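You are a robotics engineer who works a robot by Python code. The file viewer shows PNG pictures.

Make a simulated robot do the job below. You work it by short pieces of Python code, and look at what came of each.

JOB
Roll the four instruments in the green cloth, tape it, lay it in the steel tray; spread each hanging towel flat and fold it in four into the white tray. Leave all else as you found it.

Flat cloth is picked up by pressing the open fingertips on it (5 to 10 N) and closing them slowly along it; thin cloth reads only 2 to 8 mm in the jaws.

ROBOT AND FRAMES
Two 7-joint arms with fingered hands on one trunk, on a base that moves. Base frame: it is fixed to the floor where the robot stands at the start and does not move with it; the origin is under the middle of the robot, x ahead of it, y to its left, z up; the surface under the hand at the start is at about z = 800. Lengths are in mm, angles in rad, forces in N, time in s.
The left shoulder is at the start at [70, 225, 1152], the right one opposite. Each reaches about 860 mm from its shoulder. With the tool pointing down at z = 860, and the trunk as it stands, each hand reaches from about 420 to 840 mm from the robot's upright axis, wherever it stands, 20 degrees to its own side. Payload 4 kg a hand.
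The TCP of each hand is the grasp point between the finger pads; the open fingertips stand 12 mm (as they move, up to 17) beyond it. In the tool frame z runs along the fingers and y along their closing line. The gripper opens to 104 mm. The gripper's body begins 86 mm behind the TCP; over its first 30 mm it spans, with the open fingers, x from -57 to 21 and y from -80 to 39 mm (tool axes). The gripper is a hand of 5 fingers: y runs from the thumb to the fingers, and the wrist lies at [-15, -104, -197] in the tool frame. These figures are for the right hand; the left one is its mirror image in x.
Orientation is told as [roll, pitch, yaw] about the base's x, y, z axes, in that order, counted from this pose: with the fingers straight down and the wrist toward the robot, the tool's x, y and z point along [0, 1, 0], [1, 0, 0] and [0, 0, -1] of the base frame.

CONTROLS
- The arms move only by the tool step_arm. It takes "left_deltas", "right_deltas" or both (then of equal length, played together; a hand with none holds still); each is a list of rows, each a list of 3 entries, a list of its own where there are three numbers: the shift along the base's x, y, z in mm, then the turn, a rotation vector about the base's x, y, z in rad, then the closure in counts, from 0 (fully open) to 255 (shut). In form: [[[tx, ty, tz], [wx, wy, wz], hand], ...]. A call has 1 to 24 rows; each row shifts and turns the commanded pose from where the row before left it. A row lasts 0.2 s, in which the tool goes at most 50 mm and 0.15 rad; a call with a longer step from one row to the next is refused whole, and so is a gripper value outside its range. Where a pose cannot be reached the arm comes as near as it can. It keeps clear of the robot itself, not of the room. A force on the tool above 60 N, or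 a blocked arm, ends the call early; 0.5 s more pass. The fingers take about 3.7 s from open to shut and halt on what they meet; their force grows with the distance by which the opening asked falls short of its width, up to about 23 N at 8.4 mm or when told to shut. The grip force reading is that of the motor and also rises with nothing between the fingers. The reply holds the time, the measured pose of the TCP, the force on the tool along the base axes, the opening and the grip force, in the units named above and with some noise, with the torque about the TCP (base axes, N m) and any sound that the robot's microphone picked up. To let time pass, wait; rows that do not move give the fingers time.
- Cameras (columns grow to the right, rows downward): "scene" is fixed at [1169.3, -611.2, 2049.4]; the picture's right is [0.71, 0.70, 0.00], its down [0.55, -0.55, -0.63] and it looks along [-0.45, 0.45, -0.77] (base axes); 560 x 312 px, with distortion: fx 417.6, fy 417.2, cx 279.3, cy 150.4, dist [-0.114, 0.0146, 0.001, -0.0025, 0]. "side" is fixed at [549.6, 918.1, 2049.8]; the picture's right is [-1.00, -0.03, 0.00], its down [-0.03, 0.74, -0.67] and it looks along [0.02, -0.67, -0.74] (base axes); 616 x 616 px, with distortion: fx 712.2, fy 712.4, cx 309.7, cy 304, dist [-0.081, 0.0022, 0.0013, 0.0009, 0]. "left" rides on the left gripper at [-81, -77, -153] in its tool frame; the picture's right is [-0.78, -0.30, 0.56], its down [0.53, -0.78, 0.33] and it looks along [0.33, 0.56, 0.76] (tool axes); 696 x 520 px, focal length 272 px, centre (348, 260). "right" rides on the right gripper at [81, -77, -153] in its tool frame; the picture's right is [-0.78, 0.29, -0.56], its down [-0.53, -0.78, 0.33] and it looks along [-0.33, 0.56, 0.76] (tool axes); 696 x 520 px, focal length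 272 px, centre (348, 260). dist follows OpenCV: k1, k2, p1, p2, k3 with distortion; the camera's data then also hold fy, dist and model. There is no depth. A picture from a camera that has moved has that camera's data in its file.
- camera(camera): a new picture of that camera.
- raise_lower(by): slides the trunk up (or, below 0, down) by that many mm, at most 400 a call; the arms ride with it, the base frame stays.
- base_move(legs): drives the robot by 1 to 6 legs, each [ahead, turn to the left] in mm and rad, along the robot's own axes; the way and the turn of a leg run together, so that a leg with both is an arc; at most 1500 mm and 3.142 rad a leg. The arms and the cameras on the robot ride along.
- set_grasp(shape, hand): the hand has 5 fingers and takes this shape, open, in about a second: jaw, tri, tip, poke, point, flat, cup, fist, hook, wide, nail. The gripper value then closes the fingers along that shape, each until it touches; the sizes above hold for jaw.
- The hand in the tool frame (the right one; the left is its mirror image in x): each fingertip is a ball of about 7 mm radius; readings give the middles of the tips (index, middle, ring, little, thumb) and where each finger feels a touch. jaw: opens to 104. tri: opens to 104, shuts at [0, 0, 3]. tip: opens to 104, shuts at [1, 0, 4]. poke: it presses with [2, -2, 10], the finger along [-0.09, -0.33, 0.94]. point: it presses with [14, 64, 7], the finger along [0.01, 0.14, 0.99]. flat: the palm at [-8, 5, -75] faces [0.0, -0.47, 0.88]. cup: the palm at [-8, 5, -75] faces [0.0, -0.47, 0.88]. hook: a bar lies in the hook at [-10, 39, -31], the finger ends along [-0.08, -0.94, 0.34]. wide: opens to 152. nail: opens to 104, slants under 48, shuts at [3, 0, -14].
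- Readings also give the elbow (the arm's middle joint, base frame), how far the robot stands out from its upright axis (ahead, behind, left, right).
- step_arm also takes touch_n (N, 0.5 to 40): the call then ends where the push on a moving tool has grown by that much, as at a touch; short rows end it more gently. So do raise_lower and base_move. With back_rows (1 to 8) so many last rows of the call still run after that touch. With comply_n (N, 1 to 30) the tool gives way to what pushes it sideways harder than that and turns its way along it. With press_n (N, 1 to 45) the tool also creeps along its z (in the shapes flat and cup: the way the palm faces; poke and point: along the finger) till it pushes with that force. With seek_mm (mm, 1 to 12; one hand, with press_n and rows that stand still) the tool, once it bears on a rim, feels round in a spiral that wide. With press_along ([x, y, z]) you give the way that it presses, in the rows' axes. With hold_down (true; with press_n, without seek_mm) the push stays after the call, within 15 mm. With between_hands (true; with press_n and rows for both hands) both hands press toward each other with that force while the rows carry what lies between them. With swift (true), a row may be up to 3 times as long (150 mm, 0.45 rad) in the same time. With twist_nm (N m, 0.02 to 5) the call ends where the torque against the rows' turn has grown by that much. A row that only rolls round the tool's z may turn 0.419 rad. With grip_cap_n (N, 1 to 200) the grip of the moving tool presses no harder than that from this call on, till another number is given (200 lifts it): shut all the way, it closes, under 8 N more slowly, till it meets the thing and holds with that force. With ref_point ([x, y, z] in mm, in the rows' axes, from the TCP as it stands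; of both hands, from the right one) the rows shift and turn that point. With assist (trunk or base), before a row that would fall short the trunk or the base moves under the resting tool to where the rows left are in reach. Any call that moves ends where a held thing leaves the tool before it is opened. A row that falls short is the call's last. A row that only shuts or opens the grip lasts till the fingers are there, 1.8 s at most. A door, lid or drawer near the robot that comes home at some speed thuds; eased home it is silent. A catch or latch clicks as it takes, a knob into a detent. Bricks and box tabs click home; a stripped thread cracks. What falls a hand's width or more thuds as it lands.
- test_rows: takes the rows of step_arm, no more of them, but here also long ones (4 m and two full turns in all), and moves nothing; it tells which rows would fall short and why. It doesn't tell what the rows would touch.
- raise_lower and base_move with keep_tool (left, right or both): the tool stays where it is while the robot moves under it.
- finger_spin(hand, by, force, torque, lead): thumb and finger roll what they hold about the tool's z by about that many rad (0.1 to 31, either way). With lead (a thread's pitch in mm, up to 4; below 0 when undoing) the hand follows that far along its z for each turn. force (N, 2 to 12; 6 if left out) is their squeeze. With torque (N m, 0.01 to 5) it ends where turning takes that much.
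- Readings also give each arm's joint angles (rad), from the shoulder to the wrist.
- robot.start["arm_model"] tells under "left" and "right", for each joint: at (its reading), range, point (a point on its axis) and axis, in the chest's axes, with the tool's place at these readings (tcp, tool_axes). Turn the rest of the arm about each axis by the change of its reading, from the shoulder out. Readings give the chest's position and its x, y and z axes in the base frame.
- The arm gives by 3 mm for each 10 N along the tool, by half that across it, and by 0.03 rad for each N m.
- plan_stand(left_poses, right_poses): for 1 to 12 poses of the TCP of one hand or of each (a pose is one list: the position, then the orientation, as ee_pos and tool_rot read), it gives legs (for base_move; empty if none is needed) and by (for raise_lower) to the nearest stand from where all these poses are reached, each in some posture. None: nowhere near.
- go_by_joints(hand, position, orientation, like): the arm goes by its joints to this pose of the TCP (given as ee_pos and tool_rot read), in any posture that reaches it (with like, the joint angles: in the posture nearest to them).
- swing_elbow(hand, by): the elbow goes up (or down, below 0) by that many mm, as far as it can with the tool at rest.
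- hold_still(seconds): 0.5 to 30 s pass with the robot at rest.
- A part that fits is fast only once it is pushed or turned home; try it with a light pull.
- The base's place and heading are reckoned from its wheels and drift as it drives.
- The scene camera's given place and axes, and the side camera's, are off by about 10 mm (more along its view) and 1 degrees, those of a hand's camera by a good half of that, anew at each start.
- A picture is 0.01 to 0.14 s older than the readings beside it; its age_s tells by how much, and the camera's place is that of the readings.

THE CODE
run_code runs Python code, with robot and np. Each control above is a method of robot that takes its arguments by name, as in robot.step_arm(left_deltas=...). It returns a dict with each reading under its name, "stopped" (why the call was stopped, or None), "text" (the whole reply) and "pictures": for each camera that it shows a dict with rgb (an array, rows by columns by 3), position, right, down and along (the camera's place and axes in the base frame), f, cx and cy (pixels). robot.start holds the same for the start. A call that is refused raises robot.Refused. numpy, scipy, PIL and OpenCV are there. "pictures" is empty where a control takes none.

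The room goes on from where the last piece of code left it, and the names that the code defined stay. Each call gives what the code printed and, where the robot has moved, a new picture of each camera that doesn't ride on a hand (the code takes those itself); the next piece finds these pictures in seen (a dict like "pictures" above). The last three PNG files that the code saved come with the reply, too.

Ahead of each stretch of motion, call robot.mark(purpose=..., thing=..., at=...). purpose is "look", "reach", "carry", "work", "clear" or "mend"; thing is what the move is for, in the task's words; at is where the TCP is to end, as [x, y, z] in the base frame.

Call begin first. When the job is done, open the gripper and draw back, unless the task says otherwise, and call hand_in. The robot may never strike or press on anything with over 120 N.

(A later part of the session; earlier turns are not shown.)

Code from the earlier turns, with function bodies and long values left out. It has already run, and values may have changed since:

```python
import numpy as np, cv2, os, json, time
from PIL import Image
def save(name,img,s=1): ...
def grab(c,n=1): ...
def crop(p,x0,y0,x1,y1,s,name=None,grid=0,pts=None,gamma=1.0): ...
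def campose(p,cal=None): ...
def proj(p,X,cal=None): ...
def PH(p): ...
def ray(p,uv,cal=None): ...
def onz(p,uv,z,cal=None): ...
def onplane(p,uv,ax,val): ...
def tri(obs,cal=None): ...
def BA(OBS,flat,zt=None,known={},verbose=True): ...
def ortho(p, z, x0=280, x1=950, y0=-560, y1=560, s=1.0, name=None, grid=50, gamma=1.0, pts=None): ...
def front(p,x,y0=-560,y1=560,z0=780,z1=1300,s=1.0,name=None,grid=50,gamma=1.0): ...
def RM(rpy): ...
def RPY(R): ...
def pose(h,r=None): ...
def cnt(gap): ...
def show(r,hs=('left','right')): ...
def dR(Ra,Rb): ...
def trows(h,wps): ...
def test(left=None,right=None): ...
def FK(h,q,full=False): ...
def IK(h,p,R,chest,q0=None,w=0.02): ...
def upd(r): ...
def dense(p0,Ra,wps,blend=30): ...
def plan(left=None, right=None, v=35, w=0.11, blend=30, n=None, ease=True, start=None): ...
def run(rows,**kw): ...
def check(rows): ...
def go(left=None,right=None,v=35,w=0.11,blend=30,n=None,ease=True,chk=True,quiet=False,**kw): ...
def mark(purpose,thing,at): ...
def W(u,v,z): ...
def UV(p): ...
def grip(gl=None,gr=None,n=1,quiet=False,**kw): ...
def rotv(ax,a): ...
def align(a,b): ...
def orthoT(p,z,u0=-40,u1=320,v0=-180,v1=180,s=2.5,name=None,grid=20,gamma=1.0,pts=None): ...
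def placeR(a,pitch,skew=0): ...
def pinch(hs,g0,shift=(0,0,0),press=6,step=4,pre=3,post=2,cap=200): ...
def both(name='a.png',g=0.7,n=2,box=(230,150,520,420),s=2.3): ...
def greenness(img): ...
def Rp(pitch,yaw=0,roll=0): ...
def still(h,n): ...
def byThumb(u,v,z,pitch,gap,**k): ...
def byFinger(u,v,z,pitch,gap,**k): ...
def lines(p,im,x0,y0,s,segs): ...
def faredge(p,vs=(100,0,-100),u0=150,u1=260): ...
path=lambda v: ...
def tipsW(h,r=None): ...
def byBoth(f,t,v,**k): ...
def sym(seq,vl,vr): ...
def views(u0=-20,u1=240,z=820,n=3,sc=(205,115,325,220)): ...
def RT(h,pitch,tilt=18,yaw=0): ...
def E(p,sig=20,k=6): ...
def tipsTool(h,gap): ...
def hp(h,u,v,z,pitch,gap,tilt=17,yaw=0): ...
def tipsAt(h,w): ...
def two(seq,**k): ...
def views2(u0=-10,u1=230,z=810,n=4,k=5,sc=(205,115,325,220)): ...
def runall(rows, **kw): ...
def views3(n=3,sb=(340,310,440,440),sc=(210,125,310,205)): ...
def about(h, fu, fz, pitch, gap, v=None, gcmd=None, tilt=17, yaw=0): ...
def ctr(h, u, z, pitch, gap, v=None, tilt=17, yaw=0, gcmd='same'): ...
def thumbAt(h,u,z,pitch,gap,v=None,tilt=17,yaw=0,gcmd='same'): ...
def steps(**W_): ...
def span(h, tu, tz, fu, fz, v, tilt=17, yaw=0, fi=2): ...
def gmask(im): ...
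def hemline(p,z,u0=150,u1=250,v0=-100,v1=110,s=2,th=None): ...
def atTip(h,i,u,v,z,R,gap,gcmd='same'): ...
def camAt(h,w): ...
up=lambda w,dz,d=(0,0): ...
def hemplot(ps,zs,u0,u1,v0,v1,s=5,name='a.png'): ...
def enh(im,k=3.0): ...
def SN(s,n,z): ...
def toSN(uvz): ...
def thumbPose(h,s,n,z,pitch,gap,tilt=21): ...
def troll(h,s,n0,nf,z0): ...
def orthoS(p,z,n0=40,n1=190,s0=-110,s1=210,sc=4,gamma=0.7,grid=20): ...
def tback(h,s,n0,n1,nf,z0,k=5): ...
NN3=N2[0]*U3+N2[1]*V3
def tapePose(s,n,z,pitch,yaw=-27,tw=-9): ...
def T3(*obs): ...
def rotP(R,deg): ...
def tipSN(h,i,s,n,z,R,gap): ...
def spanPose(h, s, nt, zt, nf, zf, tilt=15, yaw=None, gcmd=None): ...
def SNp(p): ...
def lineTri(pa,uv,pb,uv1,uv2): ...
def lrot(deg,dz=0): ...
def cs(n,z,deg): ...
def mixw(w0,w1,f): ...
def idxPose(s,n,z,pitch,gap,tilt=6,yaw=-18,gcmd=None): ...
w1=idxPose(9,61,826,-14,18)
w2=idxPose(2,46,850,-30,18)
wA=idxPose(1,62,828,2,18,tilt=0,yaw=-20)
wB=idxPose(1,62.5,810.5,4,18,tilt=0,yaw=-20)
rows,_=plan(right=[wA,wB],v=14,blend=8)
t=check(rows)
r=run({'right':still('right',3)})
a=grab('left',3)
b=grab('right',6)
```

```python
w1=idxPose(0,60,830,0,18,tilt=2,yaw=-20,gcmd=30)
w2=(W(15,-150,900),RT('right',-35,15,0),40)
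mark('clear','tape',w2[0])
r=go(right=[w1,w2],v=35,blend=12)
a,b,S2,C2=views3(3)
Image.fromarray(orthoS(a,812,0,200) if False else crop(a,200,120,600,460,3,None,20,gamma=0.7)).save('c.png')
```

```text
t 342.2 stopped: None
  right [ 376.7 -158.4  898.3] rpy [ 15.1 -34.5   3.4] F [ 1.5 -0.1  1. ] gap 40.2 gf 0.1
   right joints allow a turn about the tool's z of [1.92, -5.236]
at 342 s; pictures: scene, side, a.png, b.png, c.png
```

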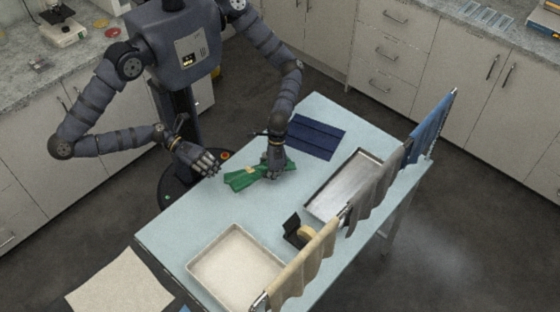

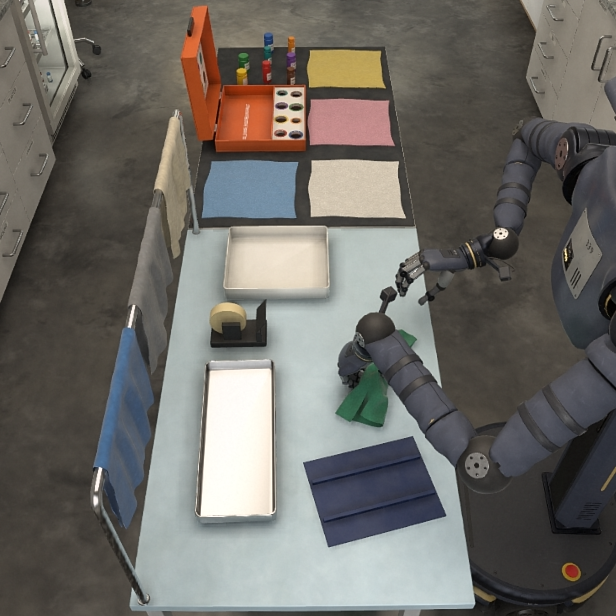

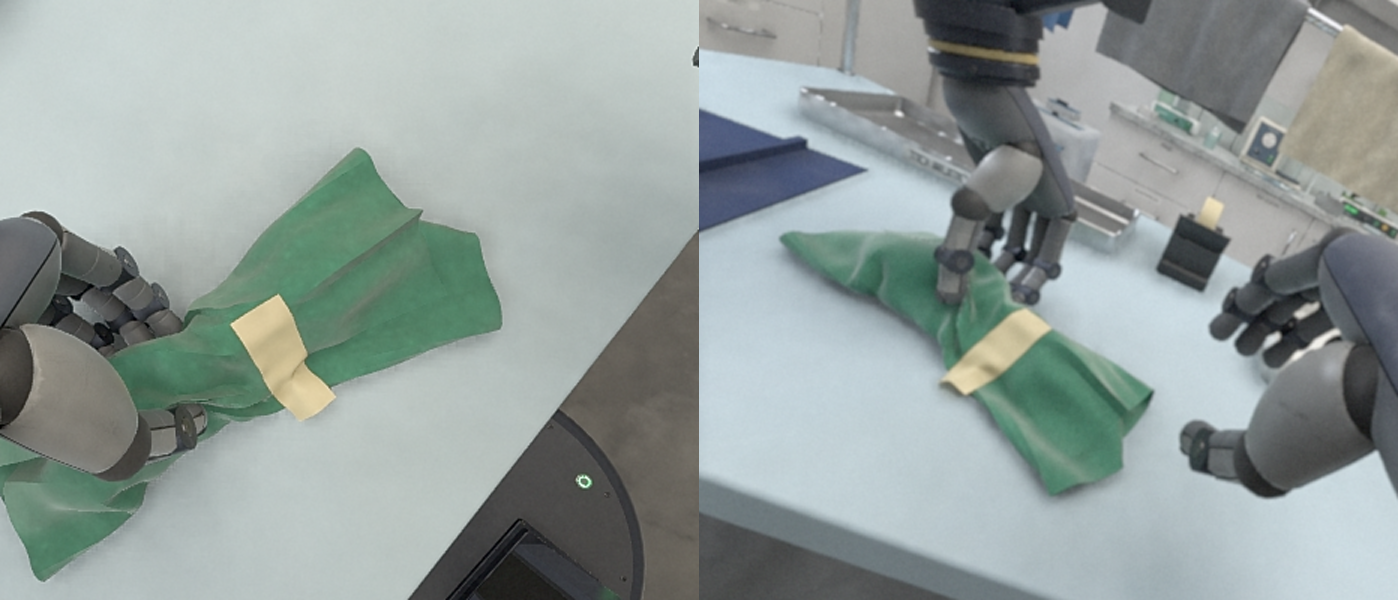

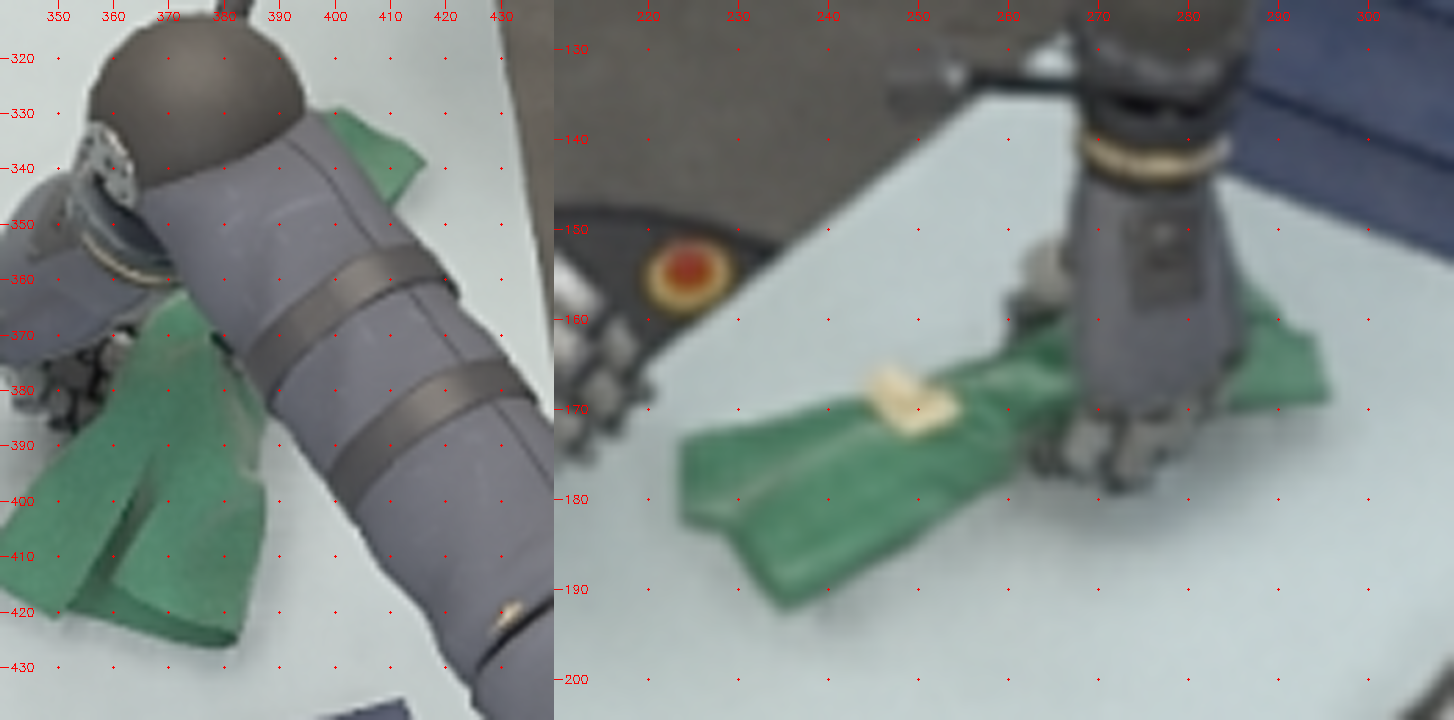

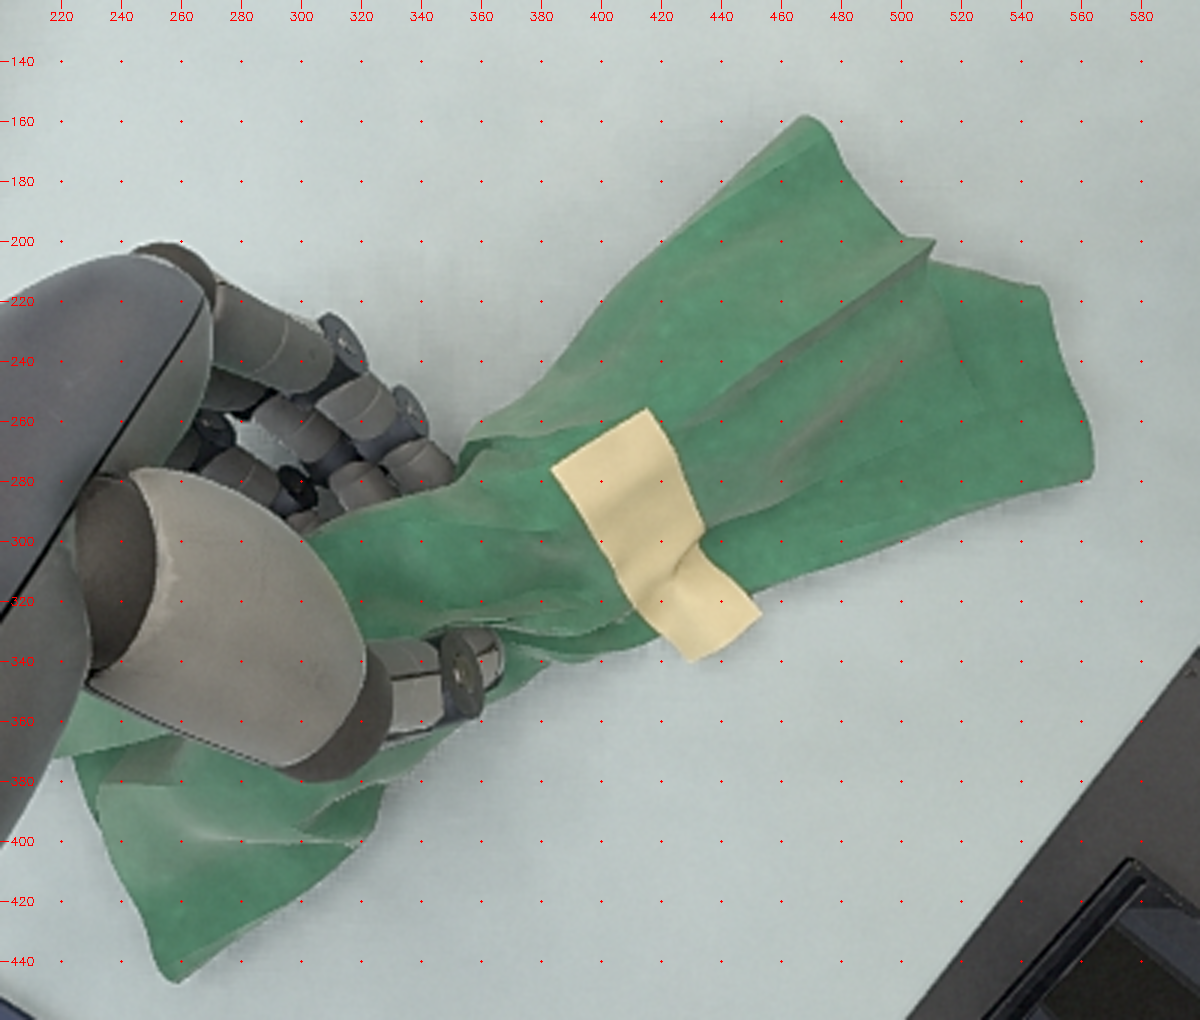

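```python
im=orthoS(a,812,20,180,-110,190,4); im2=orthoS(S2,812,20,180,-110,190,4)
Image.fromarray(np.vstack([im,im2])).save('a.png')
crop(b,120,230,330,410,5,'b.png',10,gamma=0.7)
```

```text
at 342 s; pictures: a.png, b.png
```

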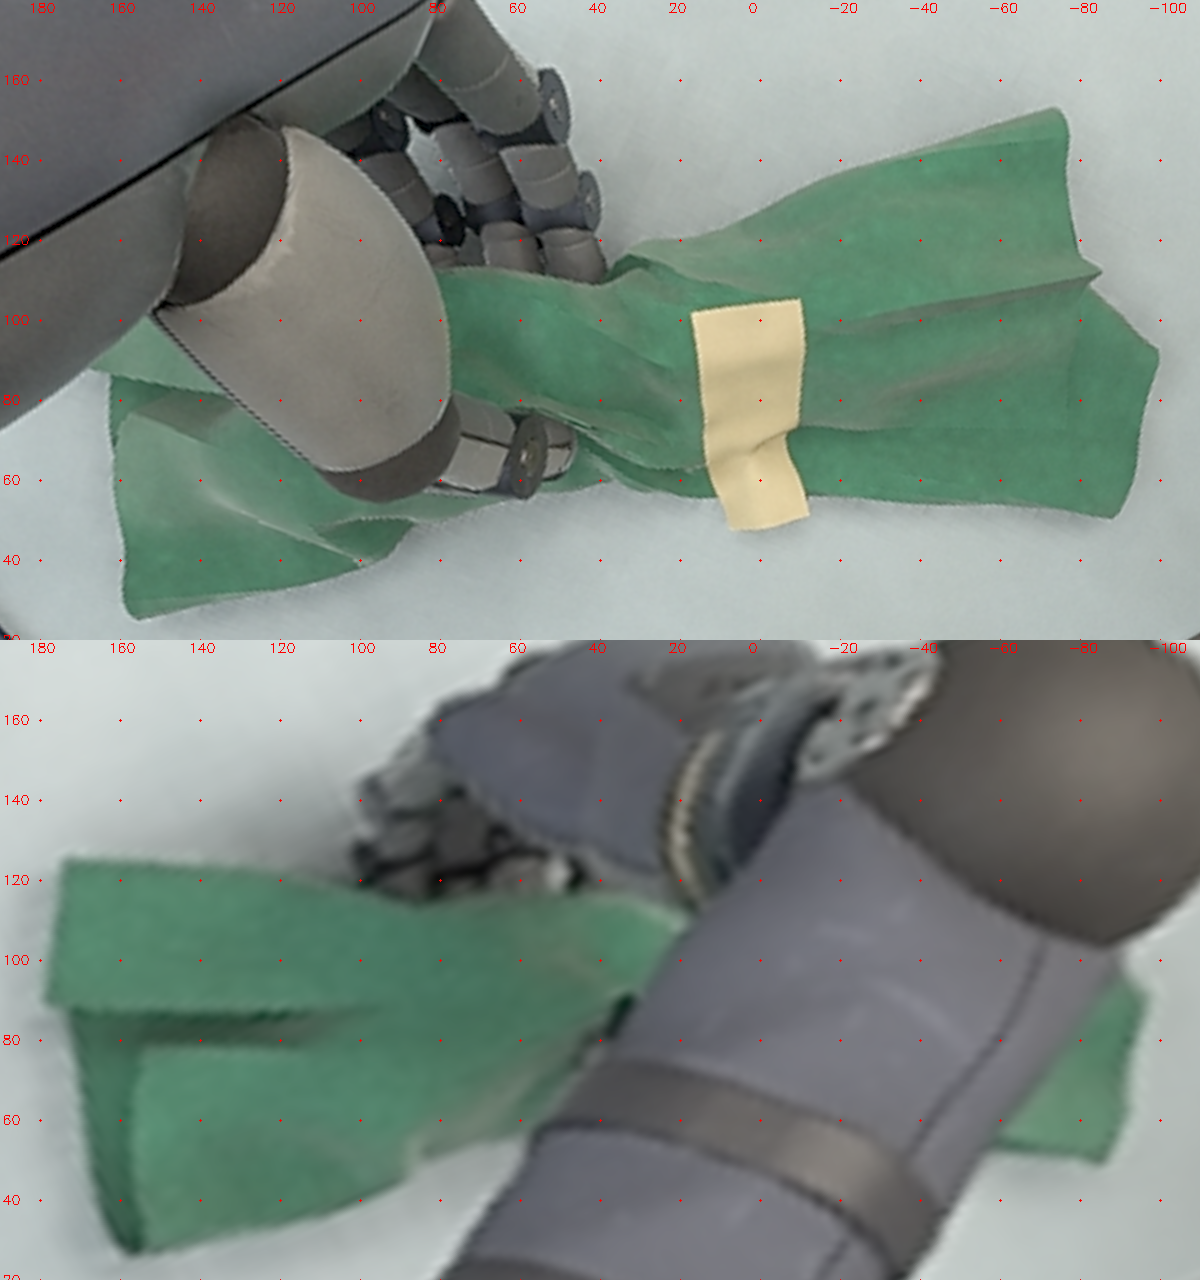

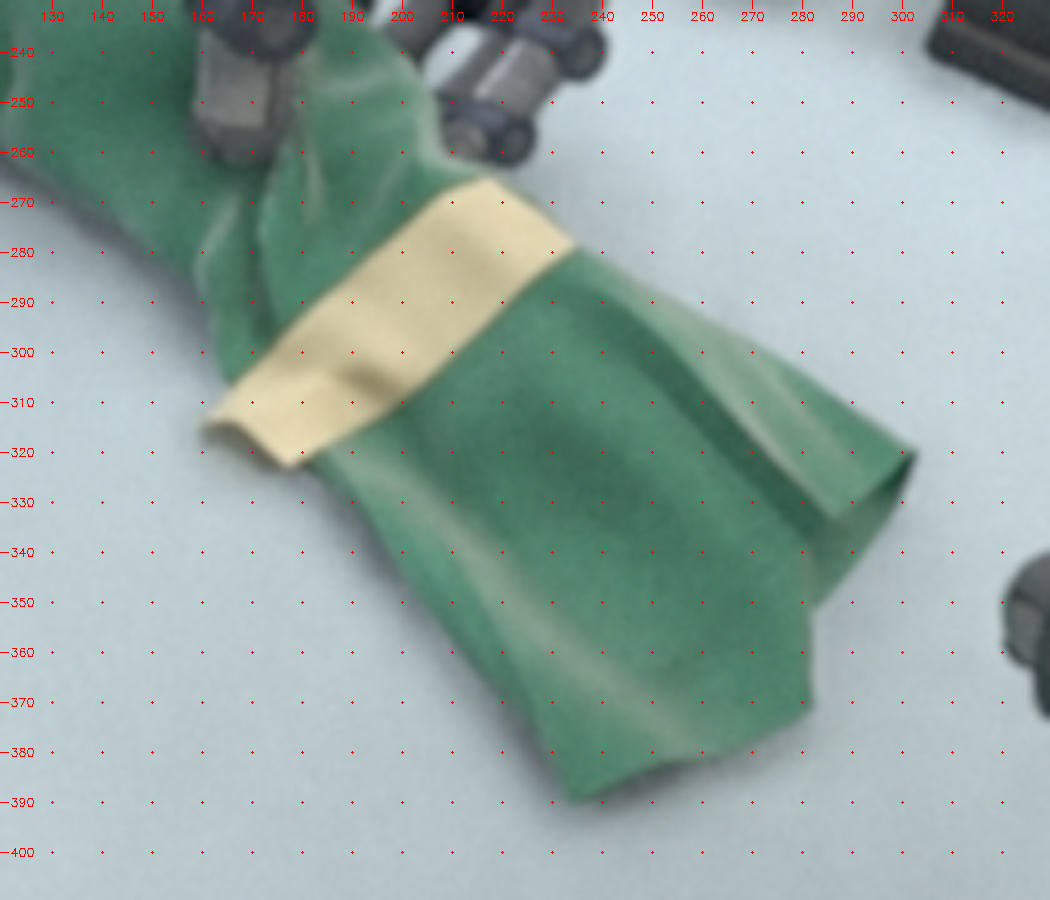

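```python
pl,Rl=pose('left')
Y=-26
w1=spanPose('left',47,54,834,136,816,tilt=13,yaw=Y,gcmd=80)
w2=spanPose('left',36,45,834,140,826,tilt=11,yaw=Y,gcmd=80)
w3=spanPose('left',7,43.5,829,138.5,824,tilt=9,yaw=Y,gcmd=80)
w4=spanPose('left',6,47.5,820,138,814,tilt=8,yaw=Y,gcmd=72)
w5=spanPose('left',6,51,813,138,810,tilt=8,yaw=Y,gcmd=72)
for w,g in ((w1,69),(w2,80),(w3,80),(w4,76),(w5,72)): print(np.degrees(RPY(w[1])).round(1),toSN(tipsAt('left',w[:2]+(g,))).round(0).tolist())
cur=(pl,Rl)
wps=[mixw(cur,w1,f)+(80,) for f in (0.12,0.26,0.42,0.58,0.74,0.88,1)]+[mixw(w1,w2,f)+(80,) for f in (0.5,1)]+[mixw(w2,w3,f)+(80,) for f in (0.4,0.8,1)]+[mixw(w3,w4,0.5)+(72,),w4,mixw(w4,w5,0.5)+(72,),w5,w5]
rows=steps(left=wps); t=check(rows); print(t[:300]); assert 'every row' in t
mark('reach','green cloth',w5[0])
r=runall(rows); show(r,['left'])
print(toSN(tipsW('left')).round(1))
a,b,S2,C2=views3(2)
crop(b,100,200,330,410,4.5,'b.png',10,gamma=0.7)
```

```text
[-13.   10.2 -22.9] [[44.0, 137.0, 819.0], [60.0, 136.0, 816.0], [77.0, 136.0, 816.0], [95.0, 139.0, 824.0], [47.0, 54.0, 834.0]]
[-11.    3.  -22.9] [[33.0, 140.0, 829.0], [50.0, 140.0, 826.0], [67.0, 140.0, 827.0], [84.0, 141.0, 835.0], [36.0, 45.0, 834.0]]
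[ -9.    1.5 -22.9] [[4.0, 139.0, 826.0], [21.0, 138.0, 824.0], [38.0, 139.0, 825.0], [55.0, 140.0, 835.0], [7.0, 44.0, 829.0]]
[ -8.    2.2 -22.9] [[3.0, 139.0, 816.0], [20.0, 138.0, 814.0], [37.0, 138.0, 816.0], [53.0, 140.0, 825.0], [6.0, 48.0, 820.0]]
[ -8.    0.5 -22.9] [[3.0, 138.0, 812.0], [19.0, 138.0, 810.0], [37.0, 138.0, 811.0], [53.0, 139.0, 821.0], [6.0, 51.0, 813.0]]
every row is in reach
left fingertips at the last pose, as now bent (base frame): [[461.0, -57.0, 812.0], [467.0, -41.0, 811.0], [469.0, -24.0, 812.0], [476.0, -9.0, 822.0], [422.0, -34.0, 813.0]]
t 345.7 stopped: None
  left [443.2 -42.5 815.5] rpy [ -7.9   0.4 -23. ] F [-1.6  0.8 -0.6] gap 71.6 gf 0.0
   left joints allow a turn about the tool's z of [3.665, -1.222]
[[  3.2 138.5 811.8]
 [ 19.6 137.5 810.2]
 [ 35.7 138.5 811.7]
 [ 53.  137.2 822.6]
 [  6.7  51.5 812.8]]
at 346 s; pictures: scene, side, a.png, b.png
```

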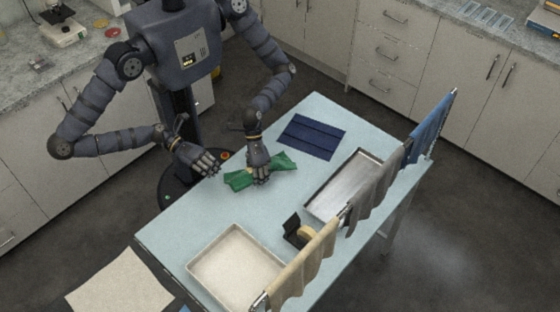

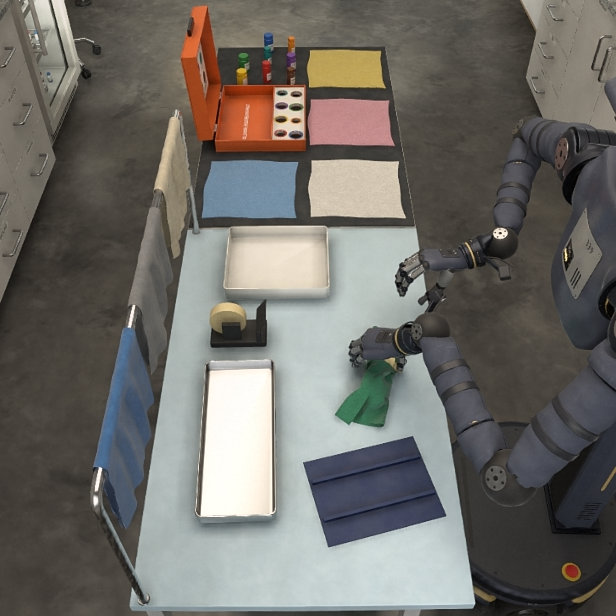

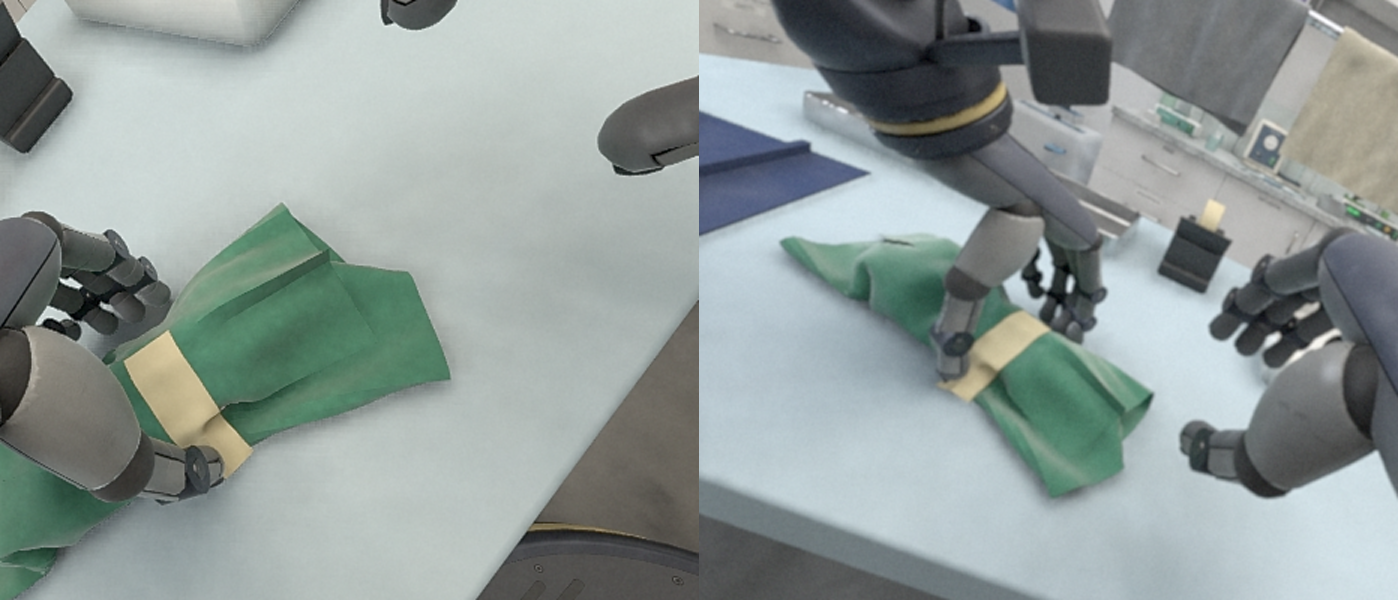

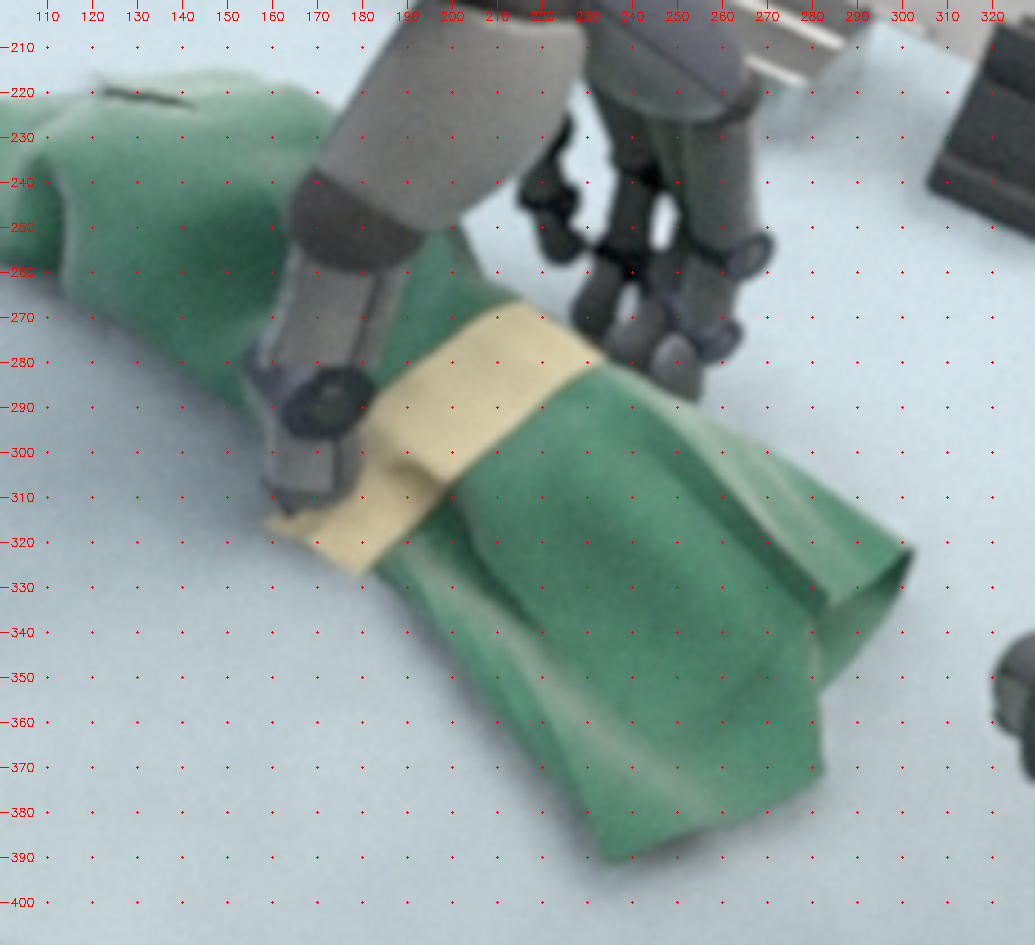

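```python
pl,Rl=pose('left')
w6=(pl-3*NN3+np.array([0,0,-2.0]),rotP(Rl,-1.8))
print(toSN(tipsAt('left',w6+(30,))).round(1))
cur=(pl,Rl)
wps=[cur+(0,)]*1+[mixw(cur,w6,f)+(0,) for f in (0.02,0.05,0.1,0.25,0.5,0.75,1)]
rows=steps(left=wps)
rows['left'][0][0][2]=0.2
mark('reach','green cloth',w6[0])
r=run(rows,grip_cap_n=8); show(r,['left'])
r=run({'left':still('left',6)}); show(r,['left'])
print(toSN(tipsW('left')).round(1))
a,b,S2,C2=views3(2)
crop(b,60,190,330,410,4,'b.png',10,gamma=0.7)
```

```text
[[  2.1 114.8 810.9]
 [ 18.6 114.3 808.8]
 [ 35.8 114.7 810.3]
 [ 52.4 115.4 820.1]
 [  6.7  69.6 810. ]]
t 350.7 stopped: None
  left [441.4 -42.2 818.2] rpy [ -8.1  -1.8 -22.9] F [ 1.8 -0.7  6.9] gap 14.0 gf 8.5
   left_touch [[-8.2, 3.6, -9.9], None, None, None, None]
   left joints allow a turn about the tool's z of [3.84, -1.222]
t 352.4 stopped: None
  left [439.8 -42.2 817.7] rpy [ -8.1  -1.5 -22.9] F [-1.4  0.3  8.7] gap 14.0 gf 7.8
   left_mean force [-1.14, 0.31, 8.9]
   left_touch [[-7.1, 3.8, -8.4], None, None, None, [0.0, -25.8, -6.3]]
   right_mean force [2.19, -0.06, 1.35]
   left joints allow a turn about the tool's z of [3.84, -1.222]
[[  1.1  97.4 813.9]
 [ 17.2  94.  812.2]
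 [ 34.1  91.  813.5]
 [ 52.6 133.4 825.2]
 [  5.8  61.9 813.8]]
at 354 s; pictures: scene, side, a.png, b.png
```

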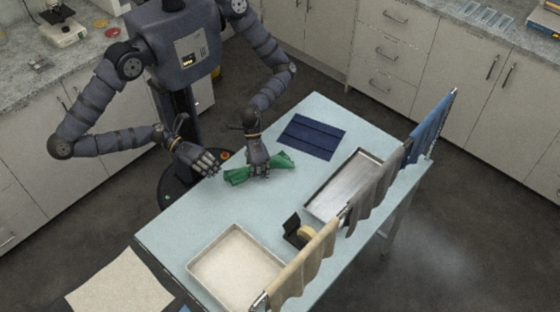

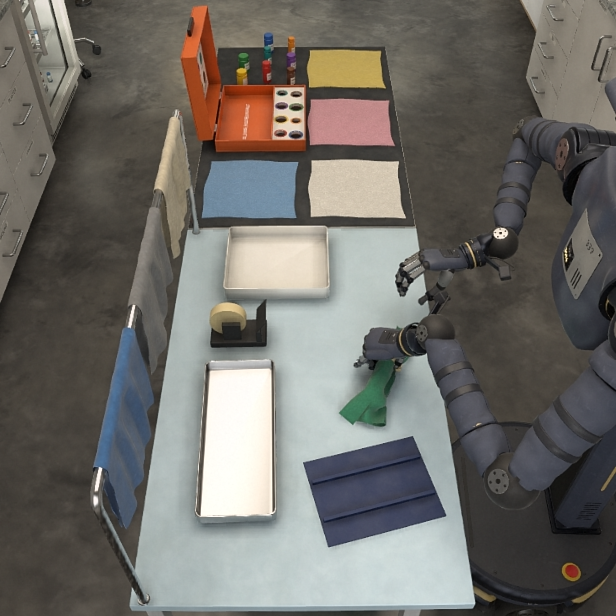

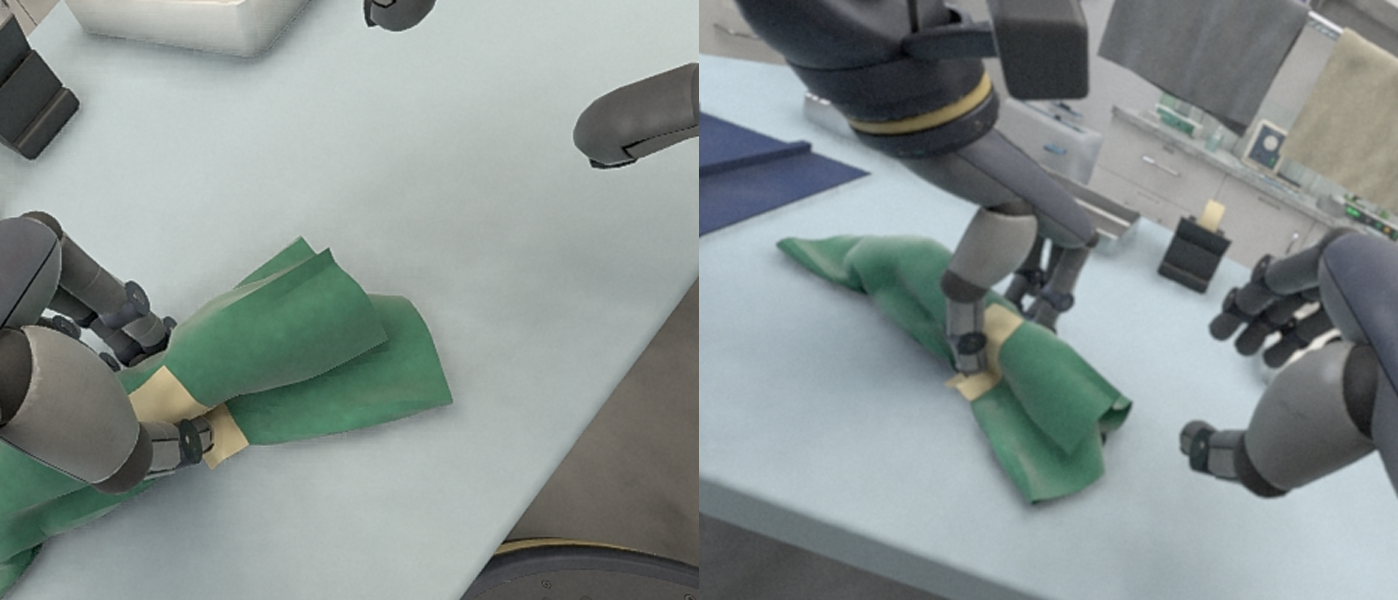

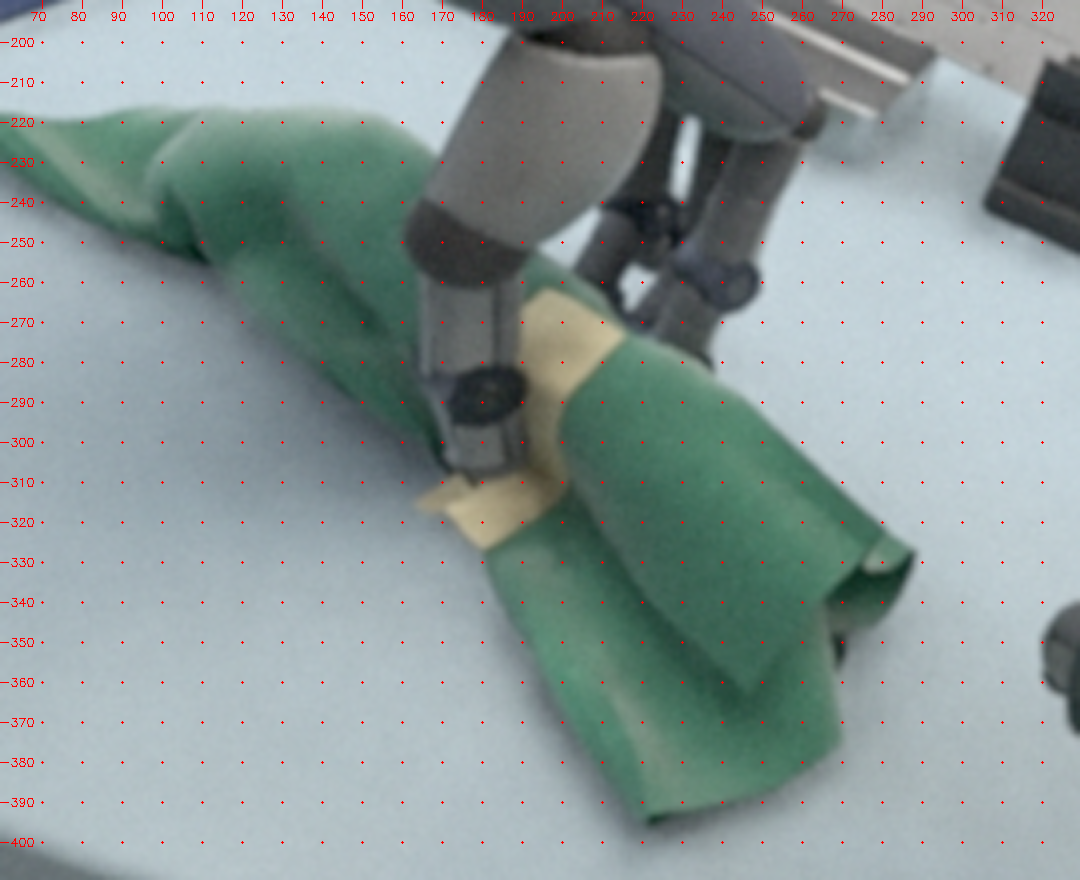

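```python
pl,Rl=pose('left')
wps=[(pl+np.array([0,0,dz]),Rl) for dz in (1.5,3,5,8,12,18,25,30)]
mark('carry','green cloth',wps[-1][0])
r=runall(steps(left=wps)); show(r,['left'])
r=run({'left':still('left',3)}); show(r,['left'])
print(toSN(tipsW('left')).round(1))
a,b,S2,C2=views3(2)
crop(b,30,160,330,410,3.6,'b.png',10,gamma=0.7)
crop(S2,325,300,435,440,6,'c.png',10,gamma=0.7)
```

```text
t 356.0 stopped: None
  left [440.  -41.6 844.2] rpy [ -8.1  -1.5 -22.9] F [-2.3  0.3 -0.7] gap 13.4 gf 8.1
   left_touch [[-7.2, 4.2, -8.6], None, None, None, None]
   left joints allow a turn about the tool's z of [3.84, -1.047]
t 356.9 stopped: None
  left [440.2 -41.4 844. ] rpy [ -8.1  -1.5 -22.9] F [-2.4  0.3 -0.7] gap 13.4 gf 7.8
   left_mean force [-2.35, 0.36, -0.71]
   left_touch [[-6.9, 4.6, -9.3], None, None, None, None]
   right_mean force [2.16, -0.27, 1.38]
   left joints allow a turn about the tool's z of [3.84, -1.047]
[[  2.   97.4 840.2]
 [ 17.1  91.9 840. ]
 [ 35.6  92.1 838.6]
 [ 53.5 133.4 851.5]
 [  7.   62.5 840.6]]
at 357 s; pictures: scene, side, a.png, b.png, c.png
```

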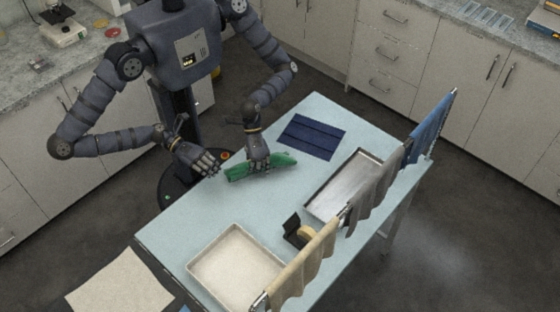

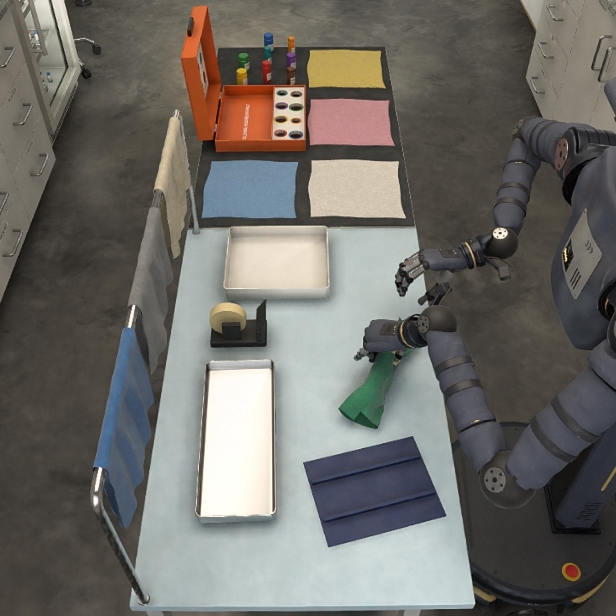

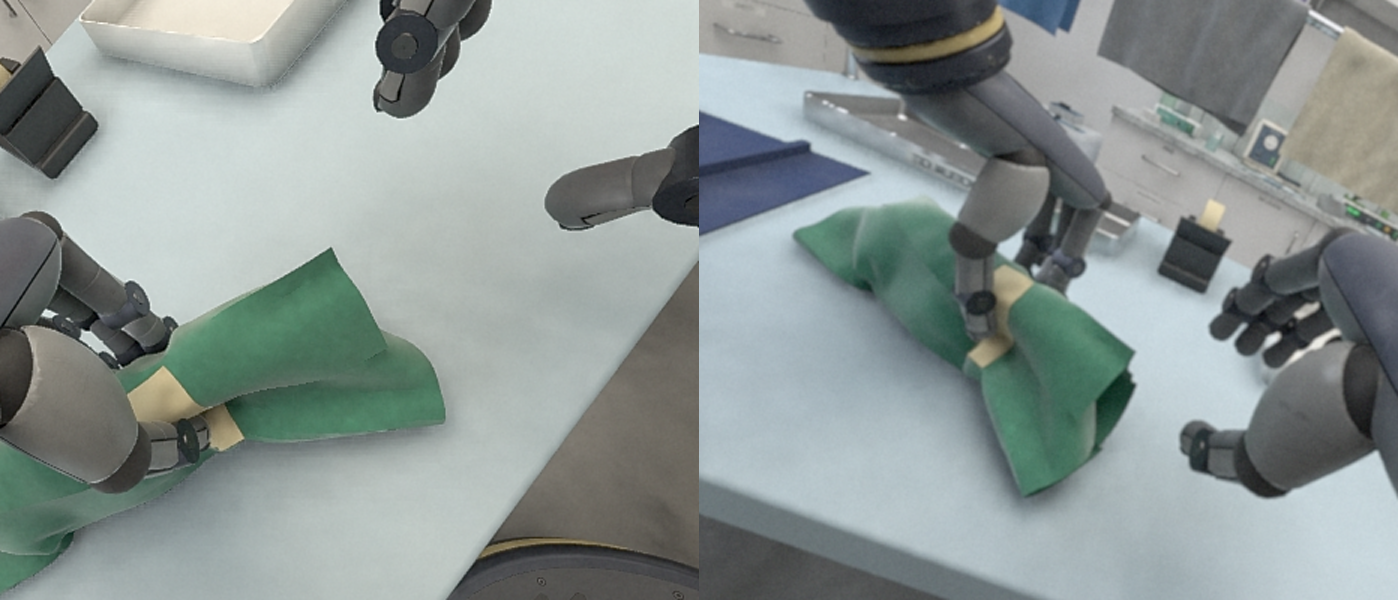

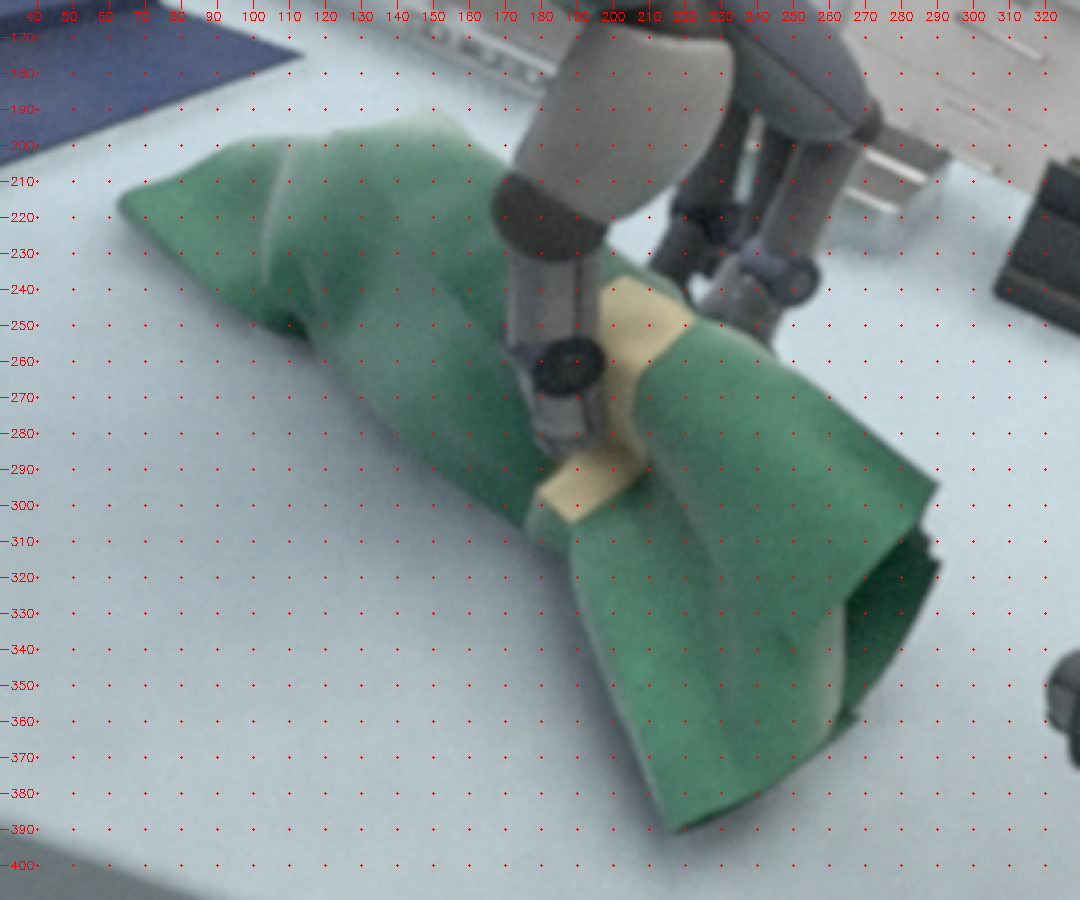

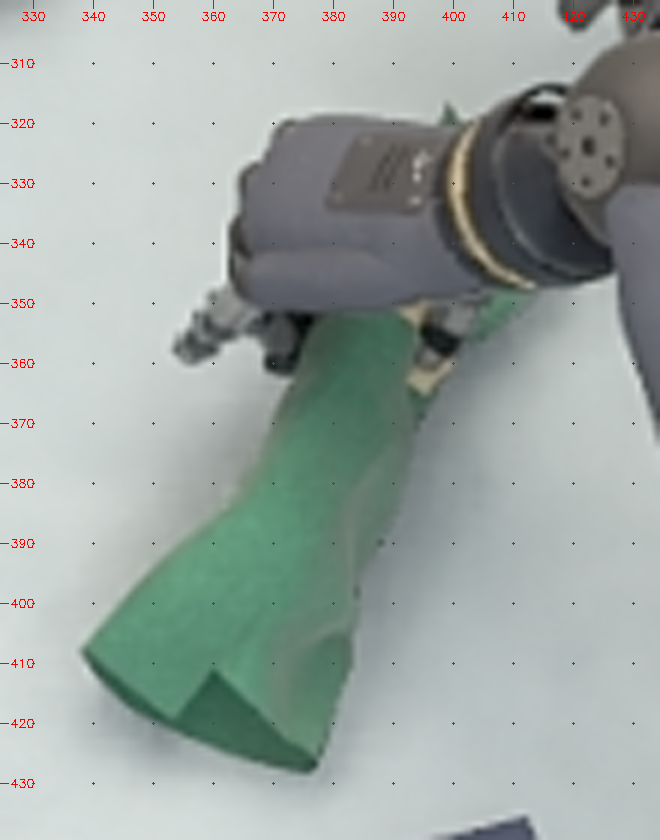

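```python
pl,Rl=pose('left')
w=(pl+np.array([12,12,42.]),RT('left',-2,1,-18))
mark('carry','green cloth',w[0])
r=go(left=[w],v=10,w=0.04)
r=run({'left':still('left',3)}); show(r,['left'])
a,b,S2,C2=views3(2,sb=(320,290,440,440))
crop(b,0,110,330,410,3.2,'c.png',10,gamma=0.7)
```

```text
t 358.4 stopped: None
  left [451.8 -29.6 886.1] rpy [ -0.8  -2.1 -14.8] F [-1.9  0.6 -2.9] gap 13.4 gf 8.1
   left_touch [[-6.9, 4.4, -8.8], None, None, None, None]
   left joints allow a turn about the tool's z of [4.014, -0.698]
t 359.3 stopped: None
  left [451.7 -29.5 885.7] rpy [ -0.8  -2.1 -14.8] F [-1.9  0.6 -2.9] gap 13.4 gf 7.7
   left_mean force [-1.97, 0.61, -2.9]
   left_touch [[-7.1, 4.7, -8.8], None, None, None, None]
   right_mean force [2.14, -0.26, 1.41]
   left joints allow a turn about the tool's z of [4.014, -0.698]
at 359 s; pictures: scene, side, a.png, b.png, c.png
```

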